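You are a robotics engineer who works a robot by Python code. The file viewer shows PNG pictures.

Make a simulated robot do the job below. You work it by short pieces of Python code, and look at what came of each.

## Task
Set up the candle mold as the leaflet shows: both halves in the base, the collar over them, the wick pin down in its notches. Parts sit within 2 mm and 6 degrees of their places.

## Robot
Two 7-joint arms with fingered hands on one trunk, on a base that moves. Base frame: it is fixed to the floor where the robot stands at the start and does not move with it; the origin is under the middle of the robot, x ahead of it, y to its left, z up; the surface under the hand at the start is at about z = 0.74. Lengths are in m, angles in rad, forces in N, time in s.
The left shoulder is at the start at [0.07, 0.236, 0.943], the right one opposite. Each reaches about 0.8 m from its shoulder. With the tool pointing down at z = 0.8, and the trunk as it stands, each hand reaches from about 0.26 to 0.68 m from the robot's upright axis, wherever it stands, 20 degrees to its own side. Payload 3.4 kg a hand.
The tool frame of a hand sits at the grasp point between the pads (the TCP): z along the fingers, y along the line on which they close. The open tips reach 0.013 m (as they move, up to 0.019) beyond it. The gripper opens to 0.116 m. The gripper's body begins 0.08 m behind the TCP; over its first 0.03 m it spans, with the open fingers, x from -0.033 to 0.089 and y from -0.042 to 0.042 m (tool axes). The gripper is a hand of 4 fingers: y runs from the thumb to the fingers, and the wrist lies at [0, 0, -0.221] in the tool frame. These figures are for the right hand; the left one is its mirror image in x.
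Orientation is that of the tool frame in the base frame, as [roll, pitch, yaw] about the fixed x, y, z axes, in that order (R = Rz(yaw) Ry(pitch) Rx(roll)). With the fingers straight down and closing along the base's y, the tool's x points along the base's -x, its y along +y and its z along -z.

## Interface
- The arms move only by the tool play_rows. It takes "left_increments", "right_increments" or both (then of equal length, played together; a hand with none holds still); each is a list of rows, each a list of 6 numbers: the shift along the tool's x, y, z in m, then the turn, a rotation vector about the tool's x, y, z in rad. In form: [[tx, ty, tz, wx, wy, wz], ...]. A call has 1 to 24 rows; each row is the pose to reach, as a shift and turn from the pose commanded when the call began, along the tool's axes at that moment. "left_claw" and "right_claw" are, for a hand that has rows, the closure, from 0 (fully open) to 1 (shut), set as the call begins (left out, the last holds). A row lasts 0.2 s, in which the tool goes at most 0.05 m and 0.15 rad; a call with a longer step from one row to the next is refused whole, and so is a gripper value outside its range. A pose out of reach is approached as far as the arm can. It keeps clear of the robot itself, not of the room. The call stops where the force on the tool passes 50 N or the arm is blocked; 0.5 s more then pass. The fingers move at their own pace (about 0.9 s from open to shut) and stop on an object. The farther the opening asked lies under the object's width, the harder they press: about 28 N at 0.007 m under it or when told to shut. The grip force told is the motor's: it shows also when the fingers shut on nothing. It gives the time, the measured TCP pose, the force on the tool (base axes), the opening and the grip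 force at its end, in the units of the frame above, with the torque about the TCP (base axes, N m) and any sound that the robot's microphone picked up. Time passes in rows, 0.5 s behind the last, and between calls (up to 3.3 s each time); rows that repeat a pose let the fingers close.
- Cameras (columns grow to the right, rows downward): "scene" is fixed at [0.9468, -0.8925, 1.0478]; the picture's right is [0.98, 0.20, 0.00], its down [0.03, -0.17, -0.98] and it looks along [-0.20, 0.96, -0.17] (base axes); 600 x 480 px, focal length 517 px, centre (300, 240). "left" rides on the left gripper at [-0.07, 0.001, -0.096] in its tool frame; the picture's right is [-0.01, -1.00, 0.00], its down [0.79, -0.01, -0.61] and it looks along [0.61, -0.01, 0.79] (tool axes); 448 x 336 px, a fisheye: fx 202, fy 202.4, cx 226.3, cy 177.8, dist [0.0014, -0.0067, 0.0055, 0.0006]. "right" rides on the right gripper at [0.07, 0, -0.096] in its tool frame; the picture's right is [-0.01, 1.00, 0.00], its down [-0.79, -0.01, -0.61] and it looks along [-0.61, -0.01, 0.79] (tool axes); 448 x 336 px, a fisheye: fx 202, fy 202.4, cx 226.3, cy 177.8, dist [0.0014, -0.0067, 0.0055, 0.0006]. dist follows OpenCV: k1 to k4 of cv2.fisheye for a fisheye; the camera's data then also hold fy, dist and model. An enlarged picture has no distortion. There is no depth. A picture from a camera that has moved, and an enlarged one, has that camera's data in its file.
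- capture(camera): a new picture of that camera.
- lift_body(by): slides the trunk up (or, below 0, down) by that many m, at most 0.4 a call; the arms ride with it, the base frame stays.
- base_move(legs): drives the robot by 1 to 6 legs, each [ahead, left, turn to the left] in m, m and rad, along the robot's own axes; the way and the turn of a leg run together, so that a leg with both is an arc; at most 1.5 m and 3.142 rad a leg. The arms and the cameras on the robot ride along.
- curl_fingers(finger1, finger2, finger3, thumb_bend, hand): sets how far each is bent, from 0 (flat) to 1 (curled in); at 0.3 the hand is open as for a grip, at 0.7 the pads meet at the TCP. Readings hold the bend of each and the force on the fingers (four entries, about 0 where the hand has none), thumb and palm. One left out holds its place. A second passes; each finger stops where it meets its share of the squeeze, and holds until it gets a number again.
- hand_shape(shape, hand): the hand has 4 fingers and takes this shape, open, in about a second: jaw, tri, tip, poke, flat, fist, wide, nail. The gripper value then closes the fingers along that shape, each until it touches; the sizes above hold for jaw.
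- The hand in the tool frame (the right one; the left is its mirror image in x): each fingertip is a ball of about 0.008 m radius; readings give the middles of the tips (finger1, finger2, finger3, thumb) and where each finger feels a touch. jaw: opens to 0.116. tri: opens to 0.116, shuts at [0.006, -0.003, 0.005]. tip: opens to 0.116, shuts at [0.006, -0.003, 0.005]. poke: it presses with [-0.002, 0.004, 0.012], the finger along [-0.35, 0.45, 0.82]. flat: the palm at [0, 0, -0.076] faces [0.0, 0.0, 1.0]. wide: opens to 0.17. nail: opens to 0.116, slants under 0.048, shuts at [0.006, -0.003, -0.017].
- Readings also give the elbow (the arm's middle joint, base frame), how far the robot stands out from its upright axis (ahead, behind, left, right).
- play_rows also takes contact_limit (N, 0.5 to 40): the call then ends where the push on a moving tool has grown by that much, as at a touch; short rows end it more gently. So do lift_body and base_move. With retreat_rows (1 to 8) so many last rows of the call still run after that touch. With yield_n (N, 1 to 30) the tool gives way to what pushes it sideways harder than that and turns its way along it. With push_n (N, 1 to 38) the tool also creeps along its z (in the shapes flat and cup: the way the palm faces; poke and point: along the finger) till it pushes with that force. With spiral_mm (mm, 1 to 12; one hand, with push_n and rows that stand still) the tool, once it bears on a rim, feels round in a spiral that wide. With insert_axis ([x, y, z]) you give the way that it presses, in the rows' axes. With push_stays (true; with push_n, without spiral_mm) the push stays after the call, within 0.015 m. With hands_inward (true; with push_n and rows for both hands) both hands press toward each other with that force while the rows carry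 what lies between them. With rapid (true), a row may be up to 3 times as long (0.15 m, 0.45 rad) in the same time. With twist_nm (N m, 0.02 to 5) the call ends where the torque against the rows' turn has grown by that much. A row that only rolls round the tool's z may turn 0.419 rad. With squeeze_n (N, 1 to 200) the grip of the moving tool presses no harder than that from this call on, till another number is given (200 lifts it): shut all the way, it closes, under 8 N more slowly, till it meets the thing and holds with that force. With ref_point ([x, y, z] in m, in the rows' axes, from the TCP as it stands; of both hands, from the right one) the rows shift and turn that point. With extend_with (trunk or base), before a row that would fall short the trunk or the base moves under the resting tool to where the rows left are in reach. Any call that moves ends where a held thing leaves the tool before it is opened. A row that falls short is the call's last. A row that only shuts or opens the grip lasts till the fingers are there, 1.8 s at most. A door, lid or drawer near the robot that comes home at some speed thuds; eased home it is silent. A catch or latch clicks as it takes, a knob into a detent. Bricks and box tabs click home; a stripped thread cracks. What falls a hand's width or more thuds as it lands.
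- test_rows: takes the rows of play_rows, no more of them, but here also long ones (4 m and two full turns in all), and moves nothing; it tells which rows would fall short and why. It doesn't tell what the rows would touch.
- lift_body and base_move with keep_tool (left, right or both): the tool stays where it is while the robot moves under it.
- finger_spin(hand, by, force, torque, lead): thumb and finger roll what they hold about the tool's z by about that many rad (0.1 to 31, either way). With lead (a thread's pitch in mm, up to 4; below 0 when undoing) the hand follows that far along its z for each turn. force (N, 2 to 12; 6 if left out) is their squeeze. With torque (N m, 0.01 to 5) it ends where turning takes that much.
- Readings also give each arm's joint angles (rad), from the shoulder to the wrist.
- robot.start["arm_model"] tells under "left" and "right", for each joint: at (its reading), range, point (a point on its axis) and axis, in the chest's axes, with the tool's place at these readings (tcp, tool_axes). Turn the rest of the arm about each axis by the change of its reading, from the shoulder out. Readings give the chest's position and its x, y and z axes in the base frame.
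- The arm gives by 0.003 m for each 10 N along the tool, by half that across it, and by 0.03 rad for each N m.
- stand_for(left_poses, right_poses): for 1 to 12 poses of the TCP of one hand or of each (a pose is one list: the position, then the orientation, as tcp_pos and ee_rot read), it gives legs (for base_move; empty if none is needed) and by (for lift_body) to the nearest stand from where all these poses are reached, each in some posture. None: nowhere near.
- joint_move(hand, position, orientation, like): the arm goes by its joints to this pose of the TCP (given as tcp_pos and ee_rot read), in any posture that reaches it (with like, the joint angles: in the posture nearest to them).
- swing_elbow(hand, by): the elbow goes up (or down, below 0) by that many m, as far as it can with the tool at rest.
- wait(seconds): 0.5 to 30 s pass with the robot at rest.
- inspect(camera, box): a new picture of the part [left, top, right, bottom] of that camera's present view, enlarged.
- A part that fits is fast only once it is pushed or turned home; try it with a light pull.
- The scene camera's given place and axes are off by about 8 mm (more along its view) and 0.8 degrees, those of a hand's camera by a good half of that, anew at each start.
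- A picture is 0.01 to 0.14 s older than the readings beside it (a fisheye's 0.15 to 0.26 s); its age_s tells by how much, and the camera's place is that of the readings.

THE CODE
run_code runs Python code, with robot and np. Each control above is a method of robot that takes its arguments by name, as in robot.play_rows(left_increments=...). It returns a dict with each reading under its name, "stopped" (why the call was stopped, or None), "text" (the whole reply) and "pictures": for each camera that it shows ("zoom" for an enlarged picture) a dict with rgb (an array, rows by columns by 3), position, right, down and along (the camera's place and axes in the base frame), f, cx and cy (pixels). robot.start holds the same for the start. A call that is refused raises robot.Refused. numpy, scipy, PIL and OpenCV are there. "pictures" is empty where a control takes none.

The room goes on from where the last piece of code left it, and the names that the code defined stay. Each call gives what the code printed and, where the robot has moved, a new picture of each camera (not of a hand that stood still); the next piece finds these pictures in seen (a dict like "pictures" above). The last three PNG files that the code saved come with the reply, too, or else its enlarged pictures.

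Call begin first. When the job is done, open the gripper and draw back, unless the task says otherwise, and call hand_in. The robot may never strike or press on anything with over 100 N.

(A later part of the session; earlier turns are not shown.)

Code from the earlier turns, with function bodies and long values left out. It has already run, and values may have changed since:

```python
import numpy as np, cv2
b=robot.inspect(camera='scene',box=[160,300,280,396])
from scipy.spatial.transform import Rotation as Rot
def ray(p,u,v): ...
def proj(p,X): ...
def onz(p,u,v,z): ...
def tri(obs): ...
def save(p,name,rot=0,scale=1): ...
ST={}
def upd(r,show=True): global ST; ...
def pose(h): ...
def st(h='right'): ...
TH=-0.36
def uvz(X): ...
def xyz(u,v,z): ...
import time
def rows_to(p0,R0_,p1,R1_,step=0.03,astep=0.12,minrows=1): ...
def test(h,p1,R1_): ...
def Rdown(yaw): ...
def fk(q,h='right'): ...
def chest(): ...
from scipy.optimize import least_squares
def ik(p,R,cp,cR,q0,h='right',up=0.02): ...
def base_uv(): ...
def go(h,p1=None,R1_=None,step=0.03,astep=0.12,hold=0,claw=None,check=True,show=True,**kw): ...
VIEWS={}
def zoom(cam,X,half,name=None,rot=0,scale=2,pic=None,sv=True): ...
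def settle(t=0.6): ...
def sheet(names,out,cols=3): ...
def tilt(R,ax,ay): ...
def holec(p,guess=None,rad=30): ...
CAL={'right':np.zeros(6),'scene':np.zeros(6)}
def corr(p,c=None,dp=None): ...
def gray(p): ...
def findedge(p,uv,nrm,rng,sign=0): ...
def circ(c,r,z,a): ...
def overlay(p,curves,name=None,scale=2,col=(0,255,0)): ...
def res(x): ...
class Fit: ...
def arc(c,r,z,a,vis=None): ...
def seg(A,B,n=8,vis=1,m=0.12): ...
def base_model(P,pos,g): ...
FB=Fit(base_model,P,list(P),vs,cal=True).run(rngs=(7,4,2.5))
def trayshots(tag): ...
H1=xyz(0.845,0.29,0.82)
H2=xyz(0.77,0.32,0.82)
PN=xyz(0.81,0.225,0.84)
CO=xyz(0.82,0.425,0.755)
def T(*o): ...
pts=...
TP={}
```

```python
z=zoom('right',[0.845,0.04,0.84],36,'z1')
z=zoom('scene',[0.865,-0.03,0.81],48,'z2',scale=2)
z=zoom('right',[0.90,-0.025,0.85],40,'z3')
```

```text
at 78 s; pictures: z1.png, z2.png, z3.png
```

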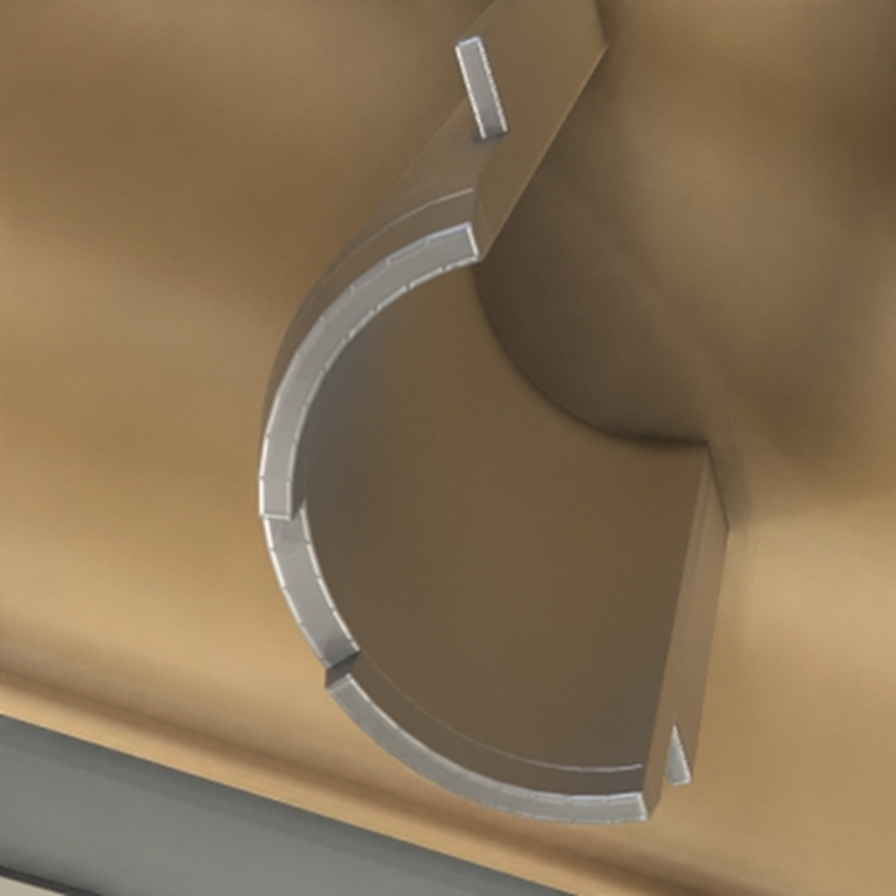

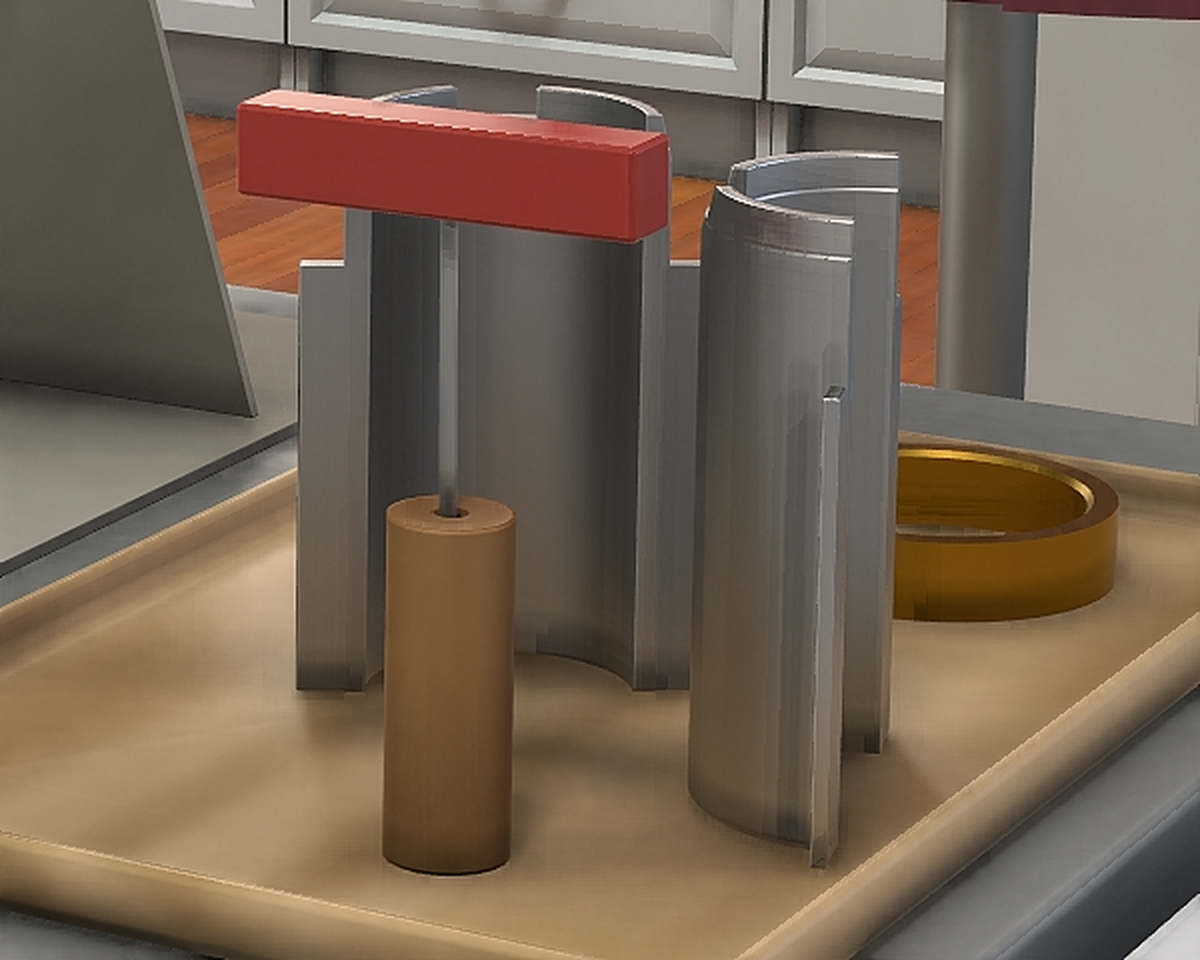

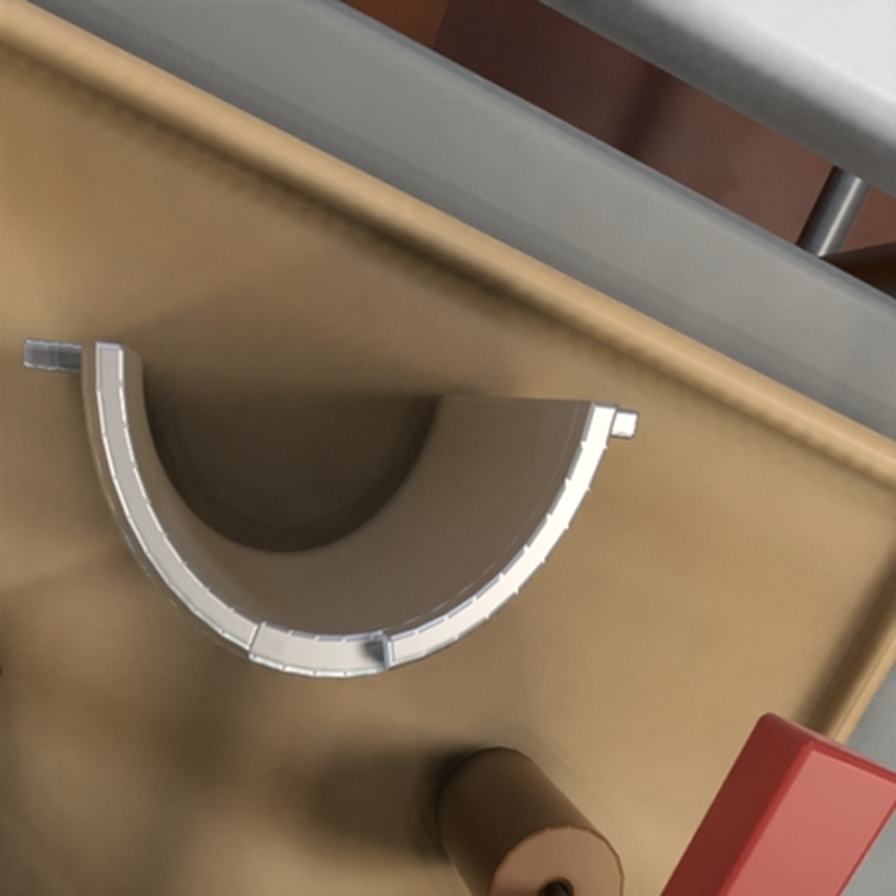

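```python
def frame(P,k):
    R=Rot.from_rotvec([P.get(k+'rx',0),P.get(k+'ry',0),0]).as_matrix()@Rot.from_euler('z',P.get(k+'ps',0)).as_matrix()
    return R,np.array([P[k+'x'],P[k+'y'],P[k+'z']])
def pol(r,a,z): return np.array([r*np.cos(a),r*np.sin(a),z])
def xf(L,R,t): return [(X@R.T+t,T_@R.T,v) for X,T_,v in L]
def sil(pos,R):  # tangent angles of a cylinder seen from pos (local)
    d=np.hypot(pos[0],pos[1]);a0=np.arctan2(pos[1],pos[0]);da=np.arccos(min(R/d,1));return [(a0+s*da+np.pi)%(2*np.pi)-np.pi for s in(-1,1)]
def half_edges(P,pos):
    H,Hf,Ri,Ro,Rt,Rf,tf,an,dn=[P[k] for k in 'H Hf hRi hRo hRt Rf tf an dn'.split()]
    c=(0,0);b=np.linspace(an+.06,np.pi/2-.06,10);b=np.r_[b,-b];a=np.linspace(-1.45,1.45,20);nn=np.linspace(-an*.75,an*.75,4)
    fac=lambda X,N:((pos-X)*N).sum(1)/np.linalg.norm(pos-X,axis=1)
    L=[arc(c,Ri,H,b),arc(c,Rt,H,b),arc(c,Ri,H-dn,nn),arc(c,Ro,H-dn,nn),arc(c,Ri,0,a,lambda X,N:fac(X,N)<-0.1),arc(c,Ro,0,a,lambda X,N:fac(X,N)>0.1)]
    for s in(-1,1):
        L+=[seg((0,s*Ri,H),(0,s*Rt,H),2,m=.35),seg(pol(Ri,s*an,H),pol(Rt,s*an,H),2,m=.35),
            seg((0,s*Ro,Hf),(0,s*Rf,Hf),3,m=.25),seg((tf,s*Ro,Hf),(tf,s*Rf,Hf),3,m=.25),seg((0,s*Rf,Hf),(tf,s*Rf,Hf),1,m=.5),
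            seg((0,s*Rf,0),(0,s*Rf,Hf),8),seg((tf,s*Rf,0),(tf,s*Rf,Hf),8,vis=pos[0]>0.02 and s*pos[1]>Rf+0.02),seg((0,s*Ri,0),(0,s*Ri,H),10),seg((0,s*Ro,Hf),(0,s*Ro,H-dn),4,vis=pos[0]<0 and s*pos[1]<Ro),
            seg((0,s*Ri,0),(0,s*Rf,0),3,vis=pos[0]<-0.02,m=.25)]
    for t in sil(pos,Ro): L.append(seg(pol(Ro,t,0),pol(Ro,t,H-dn),10,vis=abs(t)<1.4 and np.hypot(*pos[:2])>Ro+.01))
    return L
def box_tris(lo,hi):
    V=np.array([[x,y,z] for x in(lo[0],hi[0]) for y in(lo[1],hi[1]) for z in(lo[2],hi[2])])
    F=[(0,1,3),(0,3,2),(4,5,7),(4,7,6),(0,1,5),(0,5,4),(2,3,7),(2,7,6),(0,2,6),(0,6,4),(1,3,7),(1,7,5)]
    return V[np.array(F)]
def shell_tris(r0,r1,z0,z1,a0,a1,n=16):
    A=np.linspace(a0,a1,n+1);Tt=[]
    for a,b in zip(A[:-1],A[1:]):
        for (ra,za),(rb,zb) in [((r0,z0),(r0,z1)),((r1,z0),(r1,z1)),((r0,z1),(r1,z1))]:
            q=[pol(ra,a,za),pol(rb,a,zb),pol(rb,b,zb),pol(ra,b,za)];Tt+=[q[:3],[q[0],q[2],q[3]]]
    return np.array(Tt)
def half_mesh(P):
    e=0.0004;H,Hf,Ri,Ro,Rt,Rf,tf,an,dn=[P[k] for k in 'H Hf hRi hRo hRt Rf tf an dn'.split()]
    return np.concatenate([shell_tris(Ri+e,Ro-e,0,H-dn-e,-1.555,1.555),shell_tris(Ri+e,Rt-e,H-dn,H-e,an+.015,1.555,6),shell_tris(Ri+e,Rt-e,H-dn,H-e,-1.555,-an-.015,6),box_tris((e,Ro-.001,0),(tf-e,Rf-e,Hf-e)),box_tris((e,-Rf+e,0),(tf-e,-Ro+.001,Hf-e))])
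def pin_edges(P,pos):  # origin: middle of the bar's top
    l,w,h=P['pL']/2,P['pW']/2,P['pH'];L=[]
    for s in(-1,1):
        L+=[seg((-l,s*w,0),(l,s*w,0),12,vis=s*pos[1]<w or s*pos[1]>w+0.02),seg((s*l,-w,0),(s*l,w,0),4,vis=s*pos[0]<l or s*pos[0]>l+.02,m=.2),seg((-l,s*w,-h),(l,s*w,-h),12,vis=s*pos[1]>w+.01),seg((s*l,-w,-h),(s*l,w,-h),4,vis=s*pos[0]>l+.01,m=.2)]
        for t in(-1,1): L.append(seg((s*l,t*w,0),(s*l,t*w,-h),3,vis=(s*pos[0]>l)!=(t*pos[1]>w),m=.25))
    for t in sil(pos,P['pr']): L.append(seg(pol(P['pr'],t,-h),pol(P['pr'],t,-P['pVis']),14,vis=np.hypot(*pos[:2])>0.03))
    return L
def pin_mesh(P): e=0.0005;return box_tris((-P['pL']/2+e,-P['pW']/2+e,-P['pH']+e),(P['pL']/2-e,P['pW']/2-e,-e))
def col_edges(P,pos):
    a=np.linspace(0,2*np.pi,40,endpoint=False);c=(0,0)
    fac=lambda X,N:((pos-X)*N).sum(1)/np.linalg.norm(pos-X,axis=1)
    L=[arc(c,P['cRo'],P['cH'],a),arc(c,P['cRo'],0,a,lambda X,N:fac(X,N)>0.1),arc(c,P['cRc'],P['cH'],a,lambda X,N:fac(X,N)<0),arc(c,P['cRi'],P['cH']-0.0015,a,lambda X,N:fac(X,N)>0.1)]
    for t in sil(pos,P['cRo']): L.append(seg(pol(P['cRo'],t,0),pol(P['cRo'],t,P['cH']),3,m=.25))
    return L
def col_mesh(P): e=0.0004;return shell_tris(P['cRc']+e,P['cRo']-e,0,P['cH']-e,0,2*np.pi,24)
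KIND={'a':(half_edges,half_mesh),'b':(half_edges,half_mesh),'p':(pin_edges,pin_mesh),'c':(col_edges,col_mesh)}
def occluded(pos,X,Tr):
    D=X-pos;e1=Tr[:,1]-Tr[:,0];e2=Tr[:,2]-Tr[:,0];s=pos-Tr[:,0];q=np.cross(s,e1)
    n=np.cross(e2,e1);det=D@n.T;det[np.abs(det)<1e-15]=1e-15
    u=(D@np.cross(e2,s).T)/det;v=(D@q.T)/det;t=(e2*q).sum(1)[None]/det
    return ((u>=0)&(v>=0)&(u+v<=1)&(t>0)&(t<1-0.0008/np.linalg.norm(D,axis=1)[:,None])).any(1)
class Fit2(Fit):
    """parts given per view: views=(name,group), parts[name]=string of part keys"""
    def __init__(s,P,free,views,parts,occ,extra=None,**kw):
        Fit.__init__(s,None,P,free,views,**kw);s.parts,s.occ,s.extra=parts,occ,extra
    def pts(s,P,n,g,pos):
        L=[]
        for k in (s.parts[n] if isinstance(s.parts,dict) else s.parts):
            if k=='B': L+=base_model(P,pos,g);continue
            R,t=frame(P,k);L+=xf(KIND[k][0](P,R.T@(pos-t)),R,t)
        X,T_,v=np.vstack([l[0] for l in L]),np.vstack([l[1] for l in L]),np.concatenate([l[2] for l in L])
        if P is s.P and s.occ:
            Tr=[]
            for k in s.occ:
                R,t=frame(P,k);Tr.append(KIND[k][1](P)@R.T+t)
            v=v*~occluded(pos,X,np.concatenate(Tr))
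            if s.extra: v=v*s.extra(n,X)
        return X,T_,v
DIM=dict(H=0.106,Hf=0.079,hRi=0.026,hRo=0.030,hRt=0.029,Rf=0.038,tf=0.0025,an=0.3,dn=0.007,pL=0.076,pW=0.0135,pH=0.016,pr=0.0015,pVis=0.065,cRo=0.037,cRc=0.032,cRi=0.0305,cH=0.016)
P=dict(DIM)
m=(TP['h2 rimLin']+TP['h2 rimRin'])/2;d=TP['h2 rimLin']-TP['h2 rimRin'];P.update(bx=m[0],by=m[1],bz=0.744,bps=np.arctan2(d[1],d[0])+np.pi/2)
m=(TP['h1 rimL']+TP['h1 rimR'])/2;d=TP['h1 rimR']-TP['h1 rimL'];P.update(ax=m[0],ay=m[1],az=0.744,aps=np.arctan2(d[1],d[0])+np.pi/2)
m=(TP['pn1']+TP['pn2']+TP['pn3']+TP['pn4'])/4;d=TP['pn1']-TP['pn2']+TP['pn3']-TP['pn4'];P.update(px=m[0],py=m[1],pz=0.868,pps=np.arctan2(d[1],d[0]))
X,e=T(('coa',215,270),('cob',200,270),('coc',215,268),('cod',229,270));print(X,e);P.update(cx=X[0],cy=X[1],cz=0.744)
vs=[(n+t,t) for t in 'abcd' for n in ['h1','h2','pn','co']]+[('z1','d'),('z3','d')]
parts={n:{'h1':'a','h2':'b','pn':'p','co':'c','z1':'b','z3':'a'}[n[:2]] for n,g in vs}
FT=Fit2(P,[],vs,parts,'abpc')
sheet([FT.show(n,scale=1.5) if 0 else cv2.resize(FT.show(n),(672,672),interpolation=cv2.INTER_AREA) for n in ['h1a','h2c','pnd','coc']],'s.png',2)
```

```text
[0.926  0.1286 0.7467] [0.0038, 0.0029, 0.0023, 0.0012]
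at 78 s; pictures: s.png
```

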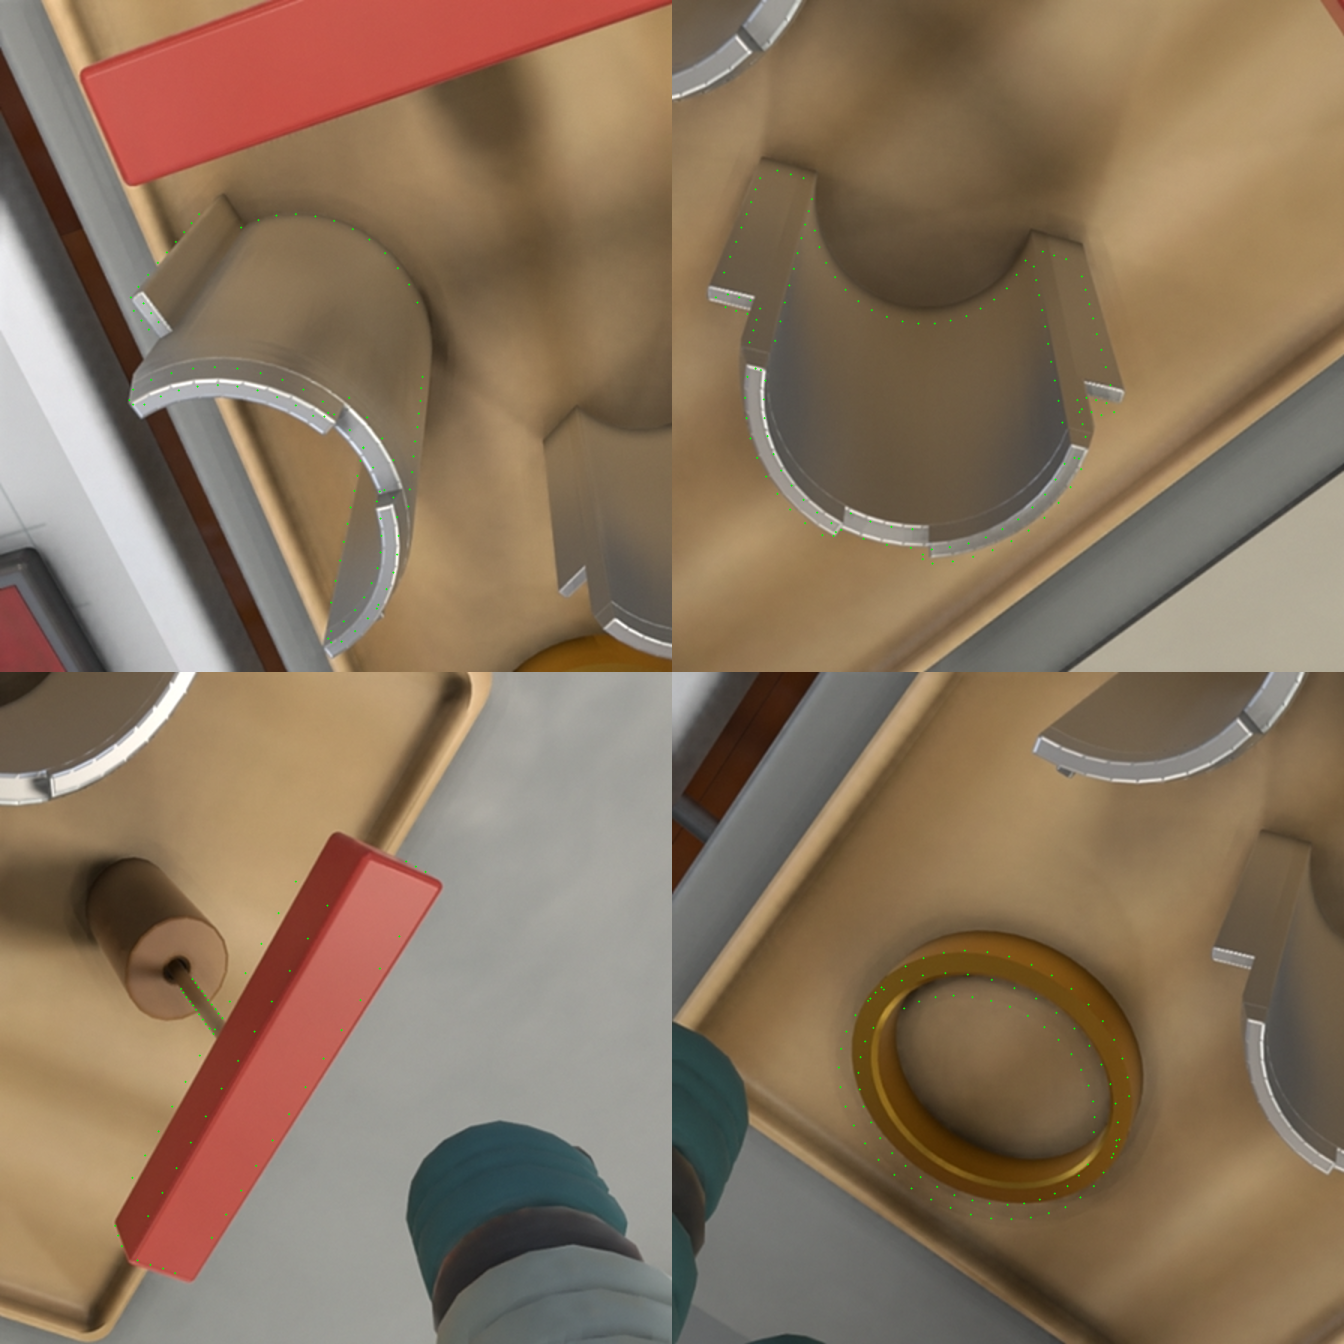

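```python
pts['h2 finR']=[('h2a',258,183),('h2c',300,263),('h2d',181,63)]
loc={'h2 finL':('b',lambda P:(0,-P['Rf'],P['Hf'])),'h2 finR':('b',lambda P:(0,P['Rf'],P['Hf'])),'h2 botL':('b',lambda P:(0,-P['Rf'],0)),'h2 botR':('b',lambda P:(0,P['Rf'],0)),
'h2 botLin':('b',lambda P:(0,-P['hRi'],0)),'h2 botRin':('b',lambda P:(0,P['hRi'],0)),'h2 rimLin':('b',lambda P:(0,-P['hRi'],P['H'])),'h2 rimRin':('b',lambda P:(0,P['hRi'],P['H'])),
'h2 notchL':('b',lambda P:pol(P['hRt'],-P['an'],P['H'])),'h2 notchR':('b',lambda P:pol(P['hRt'],P['an'],P['H'])),
'h1 rimL':('a',lambda P:(0,P['hRi'],P['H'])),'h1 rimR':('a',lambda P:(0,-P['hRi'],P['H'])),
'pn1':('p',lambda P:(P['pL']/2,-P['pW']/2,0)),'pn2':('p',lambda P:(-P['pL']/2,-P['pW']/2,0)),'pn3':('p',lambda P:(P['pL']/2,P['pW']/2,0)),'pn4':('p',lambda P:(-P['pL']/2,P['pW']/2,0))}
pts['h2 finR']=[('h2a',258,183),('h2c',300,263)];pts['h2 finL']=[('h2a',62,368),('h2c',25,192),('h2d',181,63)]
pts['h2 rimLin']+=[('z1',241,130)];pts['h2 rimRin']+=[('z1',321,397)];pts['h2 botLin']+=[('z1',303,23)];pts['h2 botRin']+=[('z1',354,221)]
pts['h1 botA']=[('h1a',149,130)];loc['h1 botA']=('a',lambda P:(0,P['Rf'],0))
pts['h1 botB']=[('h1b',355,207)];loc['h1 botB']=('a',lambda P:(P['tf'],-P['Rf'],0))
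fr='ax ay aps bx by bps bz px py pz pps H Hf hRi Rf pL pW'.split()
grp=dict(vs)
def f(x):
    Q=dict(P);Q.update(zip(fr,x));Q['az']=Q['bz'];dp=dict(zip('abcd',x[len(fr):len(fr)+24].reshape(4,6)));c=x[-6:];o=[]
    for k,(pk,fn) in loc.items():
        R,t=frame(Q,pk);X=R@np.array(fn(Q))+t
        for n,u,v in pts[k]: o+=list((proj(corr(VIEWS[n],c,dp[grp[n]]),X)[0]-(u,v))/1.2)
    return np.r_[o,(x[len(fr):len(fr)+24].reshape(4,6)/FT.sig).ravel(),(c-CAL['right'])/np.array([0.0006,0.0008,0.0021,0.0012,0.0026,0.0034])]
s=least_squares(f,np.r_[[P[k] for k in fr],np.zeros(24),CAL['right']],x_scale='jac',loss='soft_l1')
print({k:round(v,4) for k,v in zip(fr,s.x)},s.x[-6:],s.fun.round(1))
P.update(zip(fr,s.x));P['az']=P['bz'];DP=dict(zip('abcd',s.x[len(fr):len(fr)+24].reshape(4,6)));c1=s.x[-6:]
```

```text
{'ax': np.float64(0.9155), 'ay': np.float64(-0.023), 'aps': np.float64(3.0519), 'bx': np.float64(0.8448), 'by': np.float64(0.0262), 'bps': np.float64(1.7717), 'bz': np.float64(0.7394), 'px': np.float64(0.8447), 'py': np.float64(-0.0673), 'pz': np.float64(0.8681), 'pps': np.float64(-0.3536), 'H': np.float64(0.1118), 'Hf': np.float64(0.0843), 'hRi': np.float64(0.0262), 'Rf': np.float64(0.0389), 'pL': np.float64(0.076), 'pW': np.float64(0.0136)} [ 0.0039 -0.0023  0.0015 -0.0022  0.0026 -0.0031] [ 0.5  0.4  0.6  0.   1.1  1.1 -0.3 -0.   1.2 -0.3 -0.5  2.7 -0.6 -0.8
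  1.2 -0.4  0.5 -0.5 -2.5 -1.2  0.2  0.7  0.  -2.3  0.   0.1 -0.  -0.7
 -0.5  0.4  1.7 -0.5  0.5  0.6 -0.2 -2.1  0.3  1.   1.6 -0.3  0.2 -0.1
  1.6 -0.5 -0.4  2.2 -2.2  1.1 -2.5 -0.   1.  -0.4  0.5  0.6  0.7  0.7
 -2.1 -3.8  0.5 -0.1 -0.6  0.  -0.  -0.6  0.   0.  -0.2  0.3 -2.5  0.
  0.   0.3 -1.4  0.7  1.2  0.9 -1.1 -2.2 -0.   0.2  0.  -1.1 -1.   0.5
  0.8  0.  -5.5  1.9 -2.  -0.4 -0.7 -0.9  0.  -0.  -0.8 -0.5  0.5  0.2
  0.1  0.   0.  -0.4  0.6  1.  -0.2  0.1  1.4 -0.2 -0.2 -0.3  0.   0.5
 -0.7  1.   0.2 -0.1 -0.2  0.4 -0.7 -0.8]
at 78 s; pictures: none, as the robot has not moved
```

```python
P.update(pH=0.014,cz=0.741,cH=0.014)
FT=Fit2(P,'cx cy cz cRo'.split(),[v for v in vs if v[0][:2]=='co'],parts,'abpc',sig_t=0);FT.c=c1
FT.run(rngs=(14,8,4));P=FT.P
free='ax ay az aps bx by bz bps px py pz pps prx pry cx cy cz H Hf hRi hRo hRt Rf tf an dn pL pW pH cRo cRc cRi cH'.split()
P['prx']=P['pry']=0.
FT=Fit2(P,free,vs,parts,'abpc',cal=True);FT.dp=DP;FT.c=c1
t0=time.time();FT.run(rngs=(3.5,2.5,2),thr=3);print(time.time()-t0)
print({g:(v*1000).round(1) for g,v in FT.dp.items()})
sheet([FT.show(n) for n in ['h1a','h2c']],'s.png',2)
sheet([FT.show(n) for n in ['pnd','coc']],'s2.png',2)
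```

```text
n 210 med|r| 1.32 {'cx': (0.92523, 0.00011), 'cy': (0.12956, 0.00018), 'cz': (0.7351, 0.00032), 'cRo': (0.03579, 9e-05)}
n 1286 med|r| 0.27 {'ax': (0.91462, 0.00137), 'ay': (-0.02257, 0.00066), 'az': (0.74737, 0.00853), 'aps': (3.03753, 0.00785), 'bx': (0.84469, 0.00052), 'by': (0.02549, 0.00084), 'bz': (0.74728, 0.00854), 'bps': (1.77024, 0.00782), 'px': (0.84425, 0.00065), 'py': (-0.06653, 0.00141), 'pz': (0.87475, 0.00637), 'pps': (-0.35845, 0.00792), 'prx': (0.00868, 0.00264), 'pry': (-0.00886, 0.00221), 'cx': (0.92466, 0.00192), 'cy': (0.12886, 0.00325), 'cz': (0.73807, 0.00878), 'H': (0.10912, 0.00255), 'Hf': (0.08043, 0.00189), 'hRi': (0.02548, 0.00059), 'hRo': (0.03, 0.0007), 'hRt': (0.02853, 0.00066), 'Rf': (0.03864, 0.0009), 'tf': (0.00281, 9e-05), 'an': (0.30286, 0.00183), 'dn': (0.00624, 0.00019), 'pL': (0.07515, 0.00175), 'pW': (0.01382, 0.00033), 'pH': (0.01548, 0.00043), 'cRo': (0.03562, 0.00084), 'cRc': (0.03153, 0.00075), 'cRi': (0.03103, 0.00075), 'cH': (0.0154, 0.00098)}
cal [0.0046 0.0007 0.     0.0012 0.0009 0.    ] [0.0006 0.0032 0.0041 0.0012 0.0047 0.0062]
98.59680771827698
{'a': array([-0.3, -0.6,  0.2,  0.5, -1.3, -1.2]), 'b': array([ 0.2,  0.1,  0.1,  0.2, -0.2, -0.5]), 'c': array([ 0.3,  0.6, -0. ,  0. ,  2.5,  0.8]), 'd': array([-0.1, -0.1, -0.2, -0.7, -1.1,  0.9])}
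at 78 s; pictures: s.png, s2.png
```

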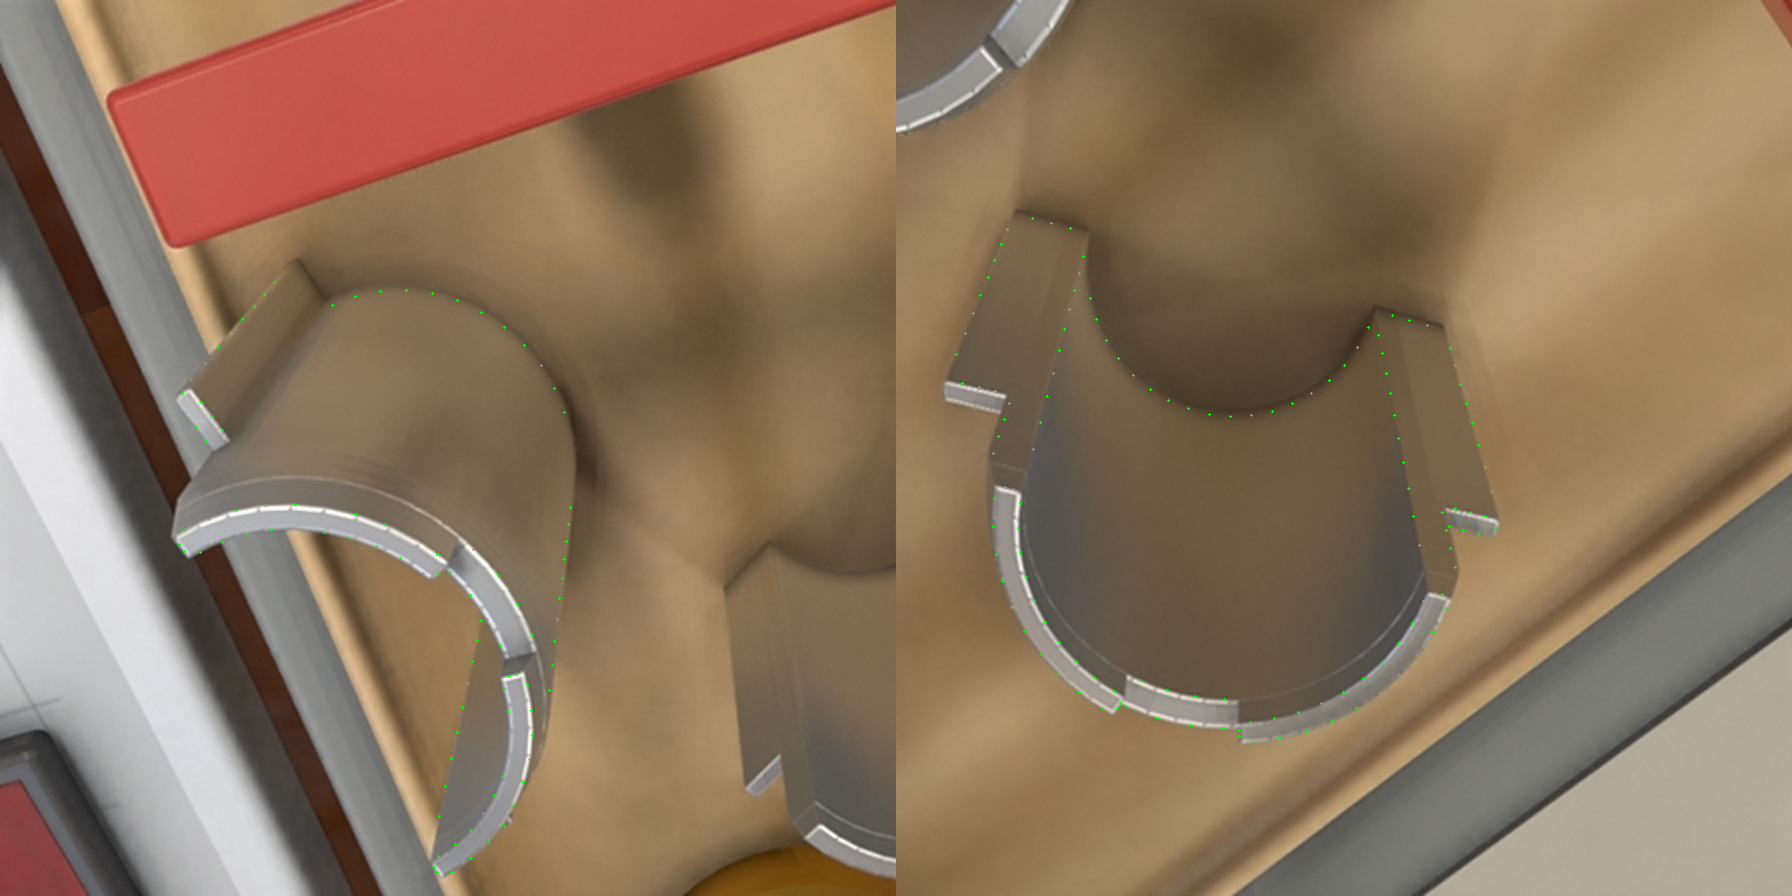

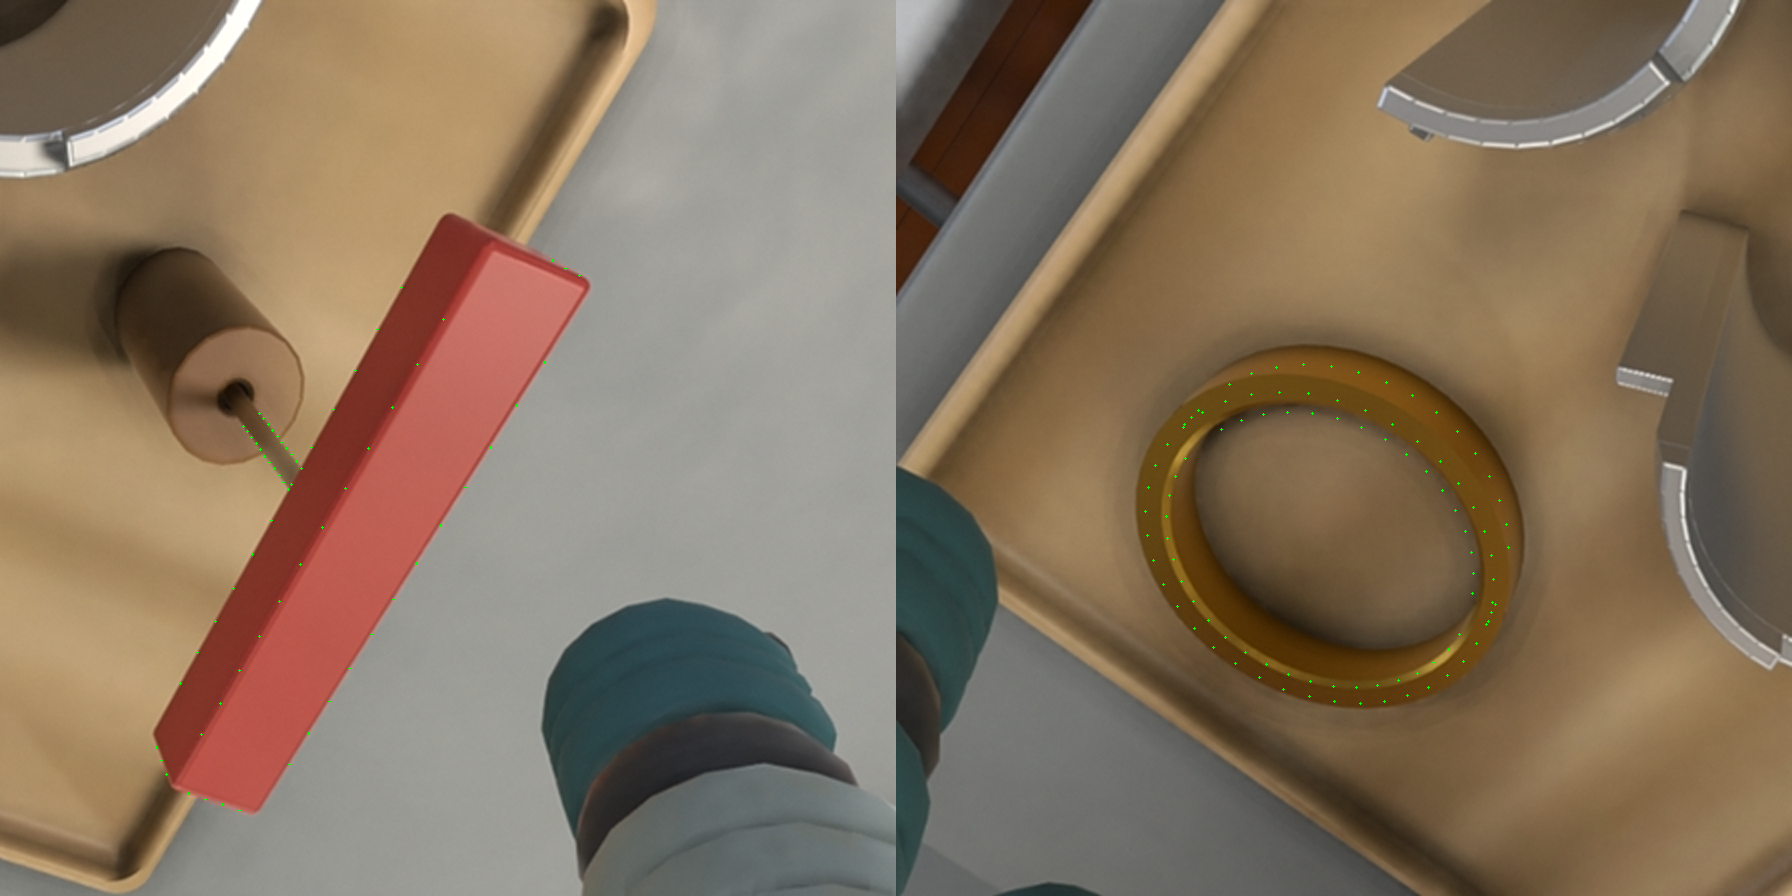

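```python
import inspect as _i
def run(s,rngs=(6,4,3,2),thr=1.5,verbose=True):
    for rng in rngs:
        obs=[]
        for n,g in s.views:
            p=s.cam(n,g);X,T,vis=s.pts(s.P,n,g,p['position'])
            uv=proj(p,X);t=proj(p,X+T*1e-4)-uv;ok=np.linalg.norm(t,axis=1)>0.15*p['f']*1e-4/np.linalg.norm(X-p['position'],axis=1);t/=np.linalg.norm(t,axis=1)[:,None]+1e-12;nr=np.c_[-t[:,1],t[:,0]]
            idx=np.where((vis>0)&ok)[0]
            if len(idx)==0: continue
            e=findedge(VIEWS[n],uv[idx],nr[idx],rng);k=e[:,1]>thr;idx=idx[k]
            if len(idx): obs.append((n,g,idx,uv[idx]+nr[idx]*e[k,:1],nr[idx],p['position']))
        nf=len(s.free);cache={}
        def unpack(x):
            P=dict(s.P);P.update(zip(s.free,x[:nf]));i=nf;c=s.c
            if s.cal: c=x[i:i+6];i+=6
            dp={g:(x[i+6*k:i+6*k+6] if s.nuis else np.zeros(6)) for k,g in enumerate(s.grp)}
            return P,c,dp
        def f(x,only=False):
            P,c,dp=unpack(x);o=[];key=x[:nf].tobytes()
            if key not in cache:
                if len(cache)>200: cache.clear()
                cache[key]=[s.pts(P,n,g,pos)[0][idx] for n,g,idx,uv,nr,pos in obs]
            for (n,g,idx,uv,nr,pos),X in zip(obs,cache[key]):
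                r=((proj(s.cam(n,g,c,dp[g]),X)-uv)*nr).sum(1)
                o.append(r if only else np.sign(r)*np.sqrt(np.log1p((r/0.7)**2))*0.7)
            if only: return np.concatenate(o)
            if s.nuis: o+=[dp[g]/(s.sig*getattr(s,'sigf',{}).get(g,1)) for g in s.grp]
            if s.cal:
                m,W=getattr(s,'calprior',(np.zeros(6),np.diag(1/np.r_[[0.005]*3,[0.008]*3])));o.append(W@(c-m))
            o.append([(P[k]-m)/sd for k,(m,sd) in s.prior.items()])
            if getattr(s,'more',None): o.append(s.more(P))
            return np.concatenate(o)
        x0=np.r_[[s.P[k] for k in s.free],s.c if s.cal else [],np.concatenate([s.dp[g] for g in s.grp]) if s.nuis else []]
        sol=least_squares(f,x0,x_scale='jac',max_nfev=8,ftol=1e-4)
        s.P,s.c,s.dp=unpack(sol.x);r=f(sol.x,True)
    J=sol.jac;C=np.linalg.pinv(J.T@J);sd=np.sqrt(np.diag(C));s.sd=dict(zip(s.free,sd))
    if s.cal: s.post=(s.c.copy(),np.linalg.cholesky(np.linalg.inv(C[nf:nf+6,nf:nf+6])).T)
    if verbose:
        print('n',len(r),'med|r|',np.median(np.abs(r)).round(2),' '.join('%s=%.4f(%.4f)'%(k,s.P[k],s.sd[k]) for k in s.free))
        if s.cal: print('cal',s.c,sd[nf:nf+6])
    return s
Fit.run=run
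FB.run(rngs=(2,))
FT.calprior=FB.post
FT.P.update(cRo=0.0375,cRc=0.0325,cRi=0.031,cH=0.016,cz=0.745)
FT.free=[k for k in FT.free if k[0]!='c'];allv=FT.views;FT.views=[v for v in allv if v[0][:2]!='co']
FT.more=lambda P:[(P['az']-P['bz'])/0.0001]
FT.run(rngs=(2,2),thr=3)
for n in ['coa','cob','coc','cod']:
    VIEWS[n+'_']=dict(VIEWS[n],**{k:v for k,v in FT.cam(n,n[2]).items()});VIEWS[n+'_']['cam']='fixed'
CAL['fixed']=np.zeros(6)
# collar silhouette by colour
for n in ['coa','cob','coc','cod']:
    hsv=cv2.cvtColor(VIEWS[n]['rgb'],cv2.COLOR_RGB2HSV);m=(hsv[...,1]>170).astype(np.uint8)
    ys,xs=np.nonzero(m);print(n,xs.min(),xs.max(),ys.min(),ys.max(),onz(VIEWS[n+'_'],(xs.min()+xs.max())/2,(ys.min()+ys.max())/2,FT.P['az']+0.008))
```

```text
n 2385 med|r| 0.3 x=0.6861(0.0003) y=-0.2198(0.0004) ph=1.2090(0.0043) xB=0.6594(0.0006) yB=-0.2702(0.0007) phB=1.2319(0.0046) z0=0.7391(0.0013) z1=0.7513(0.0012) z2=0.7646(0.0011) Rd=0.0610(0.0007) Ro=0.0424(0.0005) Rt=0.0331(0.0004) Ri=0.0316(0.0004) Rh=0.0045(0.0001) al=0.1207(0.0004)
cal [ 0.0039 -0.0021  0.0023 -0.0014  0.0037  0.0004] [0.0004 0.0008 0.0021 0.0012 0.0026 0.0034]
n 1121 med|r| 0.25 ax=0.9152(0.0008) ay=-0.0226(0.0004) az=0.7419(0.0030) aps=3.0396(0.0044) bx=0.8447(0.0004) by=0.0257(0.0006) bz=0.7419(0.0030) bps=1.7713(0.0043) px=0.8443(0.0005) py=-0.0670(0.0008) pz=0.8699(0.0017) pps=-0.3568(0.0045) prx=0.0098(0.0027) pry=-0.0100(0.0022) H=0.1096(0.0014) Hf=0.0807(0.0011) hRi=0.0257(0.0003) hRo=0.0302(0.0004) hRt=0.0287(0.0004) Rf=0.0390(0.0005) tf=0.0028(0.0001) an=0.3030(0.0018) dn=0.0062(0.0001) pL=0.0758(0.0010) pW=0.0139(0.0002) pH=0.0157(0.0003)
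cal [ 0.0042 -0.0021  0.0025 -0.0005  0.0027 -0.0003] [0.0003 0.0008 0.0019 0.0009 0.0025 0.0033]
coa 0 307 168 337 [0.9409 0.1061 0.7499]
cob 0 294 177 447 [0.9383 0.1026 0.7499]
coc 0 312 0 353 [0.9547 0.0955 0.7499]
cod 157 447 0 362 [0.9602 0.0813 0.7499]
at 78 s; pictures: none, as the robot has not moved
```

```python
CAL['right']=FT.c.copy();PP=dict(FT.P)
cs=[]
for n in ['coa','cob','coc','cod']:
    hsv=cv2.cvtColor(VIEWS[n]['rgb'],cv2.COLOR_RGB2HSV);m=cv2.morphologyEx((hsv[...,1]>170).astype(np.uint8),cv2.MORPH_OPEN,np.ones((3,3)))
    k,lab,stt,_=cv2.connectedComponentsWithStats(m);i=1+np.argmax(stt[1:,4]);x,y,w,h,_=stt[i]
    cs.append(onz(VIEWS[n+'_'],x+w/2,y+h/2,PP['az']+0.009));print(n,stt[i],cs[-1])
c=np.mean(cs,0);PP.update(cx=c[0],cy=c[1],cz=PP['az'],cRo=0.0385,cRc=0.0335,cRi=0.0315,cH=0.016)
FC=Fit2(PP,'cx cy cRo cRc cRi cH'.split(),[(n+'_',n[2]) for n in ['coa','cob','coc','cod']],'c','abc',sig_t=0).run(rngs=(6,4,2.5),thr=2)
sheet([FC.show(n) for n in ['cob_','coc_']],'s2.png',2)
PP=dict(FC.P)
# scene views
zoom('scene',[0.865,-0.03,0.81],48,'sc_t',sv=False);zoom('scene',[0.66,-0.27,0.76],45,'sc_b',sv=False)
VIEWS['sc_b0']=dict(b['pictures']['zoom'],cam='scene') if isinstance(b,dict) else None
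print(VIEWS['sc_b0']['f'])
Q=dict(PP);Q.update(FB.P)
FS=Fit2(Q,[],[('sc_t','s'),('sc_b','9'),('sc_b0','s0')],{'sc_t':'abpc','sc_b':'B','sc_b0':'B'},'abpc',sig_t=0)
sheet([FS.show(n,scale=1) for n in ['sc_t','sc_b','sc_b0']],'s.png',3)
```

```text
coa [  123   168   185   170 12512] [0.9204 0.1208 0.7509]
cob [  108   177   187   179 11917] [0.9205 0.1247 0.7509]
coc [  120   173   193   181 12971] [0.9247 0.1207 0.7509]
cod [ 157  178  160  185 9335] [0.9274 0.1236 0.7509]
n 323 med|r| 0.25 cx=0.9236(0.0001) cy=0.1241(0.0001) cRo=0.0375(0.0000) cRc=0.0324(0.0001) cRi=0.0313(0.0001) cH=0.0135(0.0002)
2587.2
at 78 s; pictures: s2.png, s.png
```

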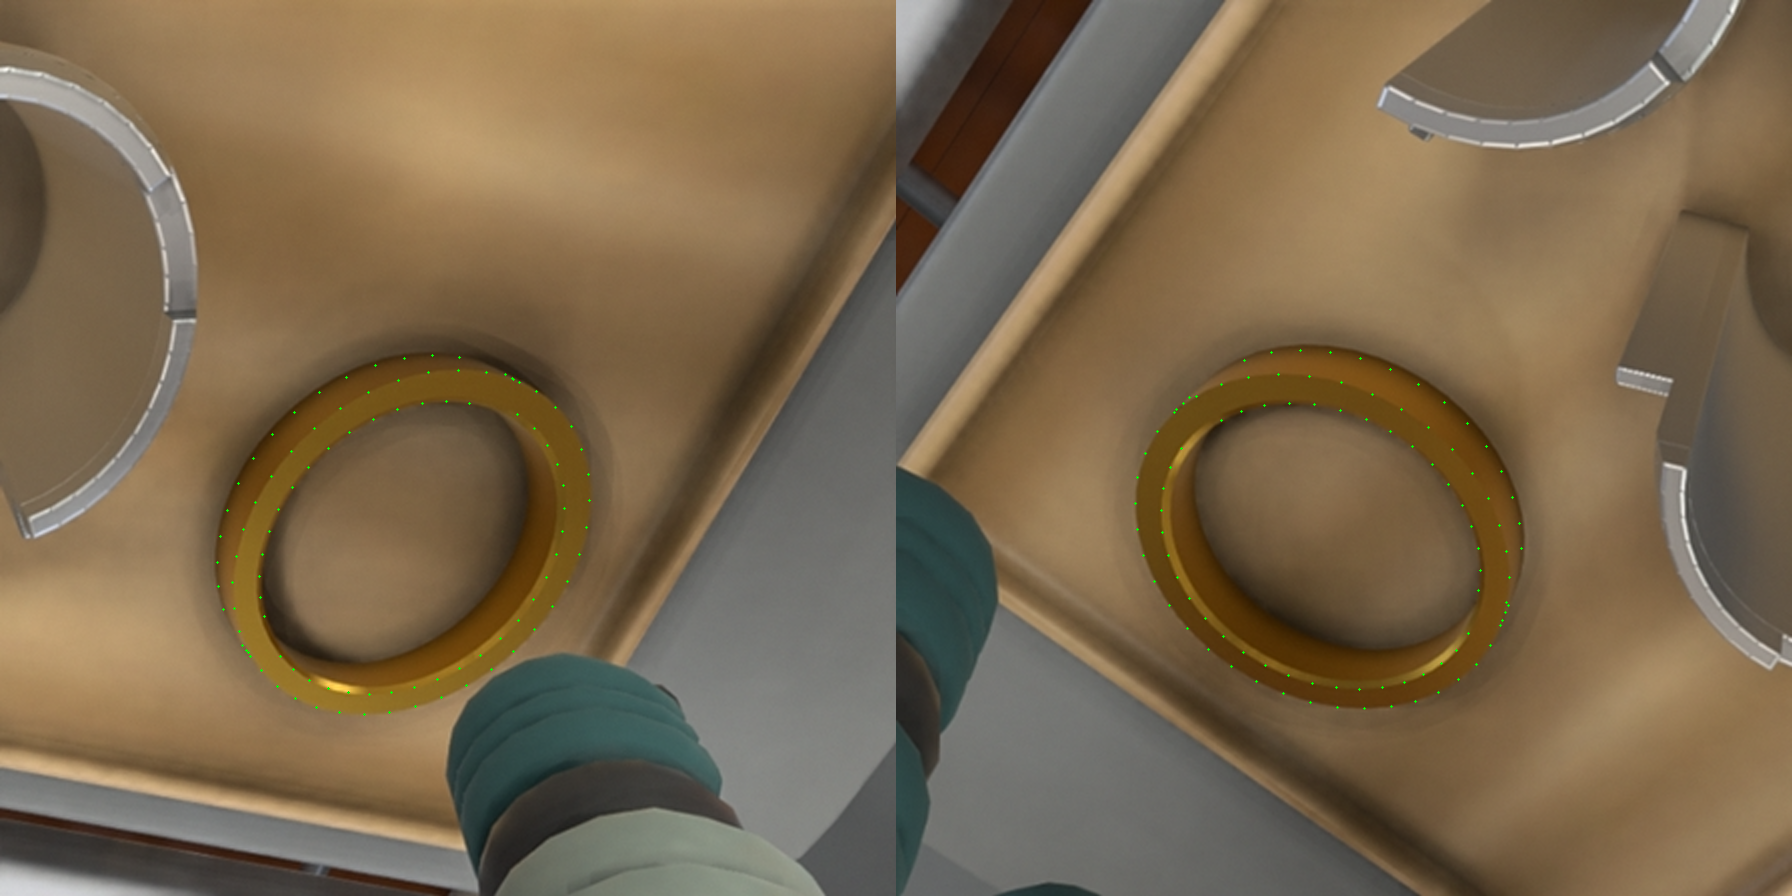

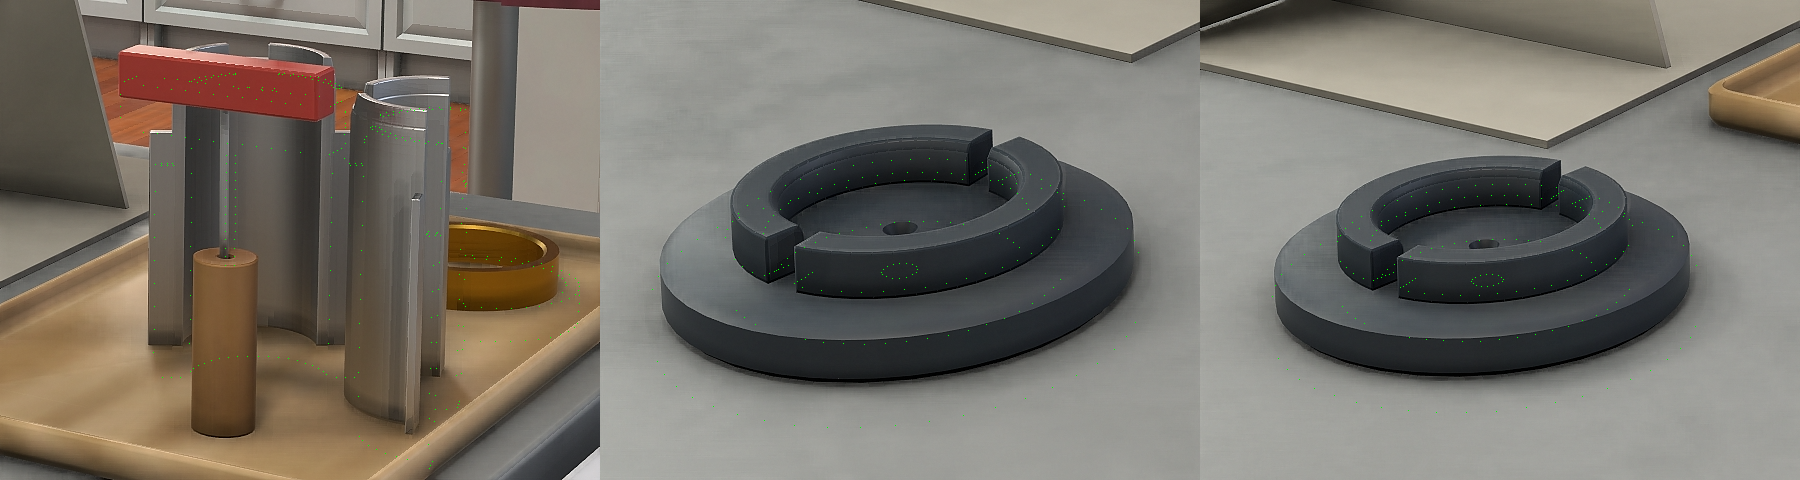

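```python
def W(k,x,P=None):
    P=P or PP;R,t=frame(P,k);return R@np.array(x)+t
q=PP
ob=[('sc_t',W('b',(0,q['Rf'],0)),148,344.5),('sc_t',W('b',(0,q['Rf'],q['Hf'])),150,133),('sc_t',W('b',(0,q['hRi'],0)),181.5,345),('sc_t',W('b',(0,-q['hRi'],0)),317.5,345),
('sc_t',W('a',(0,q['Rf'],0)),413,433),('sc_t',W('a',(0,q['Rf'],q['Hf'])),420.5,200),('sc_t',W('a',(0,-q['hRi'],0)),440,376.5),('sc_t',W('a',(0,-q['hRi'],q['H'])),448.5,78),
('sc_t',W('p',(-q['pL']/2,-q['pW']/2,0)),118.5,51.5),('sc_t',W('p',(q['pL']/2,-q['pW']/2,0)),316,75.5),('sc_t',W('p',(q['pL']/2,-q['pW']/2,-q['pH'])),317,121),
('sc_b',np.array([Q['xB'],Q['yB'],Q['z1']]),298,229),('sc_b0',np.array([Q['x'],Q['y'],Q['z1']]),284,244)]
def f(c): return np.r_[np.concatenate([(proj(corr(VIEWS[n],c),X)[0]-(u,v))/2 for n,X,u,v in ob]),c/np.r_[0.008,0.008,0.015,[0.014]*3]]
s=least_squares(f,np.zeros(6),x_scale='jac');print(s.x,(s.fun[:-6]*2).round(1))
CAL['scene']=s.x.copy()
Q=dict(PP);Q.update(FB.P)
FS=Fit2(Q,[],[('sc_t','s'),('sc_b','9'),('sc_b0','s0')],{'sc_t':'abpc','sc_b':'B','sc_b0':'B'},'abpc',sig_t=0)
sheet([FS.show(n) for n in ['sc_t']],'s.png',1);sheet([FS.show(n) for n in ['sc_b']],'s2.png',1)
```

```text
[ 0.0008  0.0032 -0.0082 -0.008   0.002   0.0017] [-2.8 -0.7 -3.3  0.9 -0.8 -1.3  0.4 -1.4  2.9  2.3  1.7  3.2  4.2 -1.
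  4.3  0.3 -7.3 -0.1 -0.5 -0.5 -1.9  1.5  1.5 -0.9  1.1 -1.9]
at 78 s; pictures: s.png, s2.png
```

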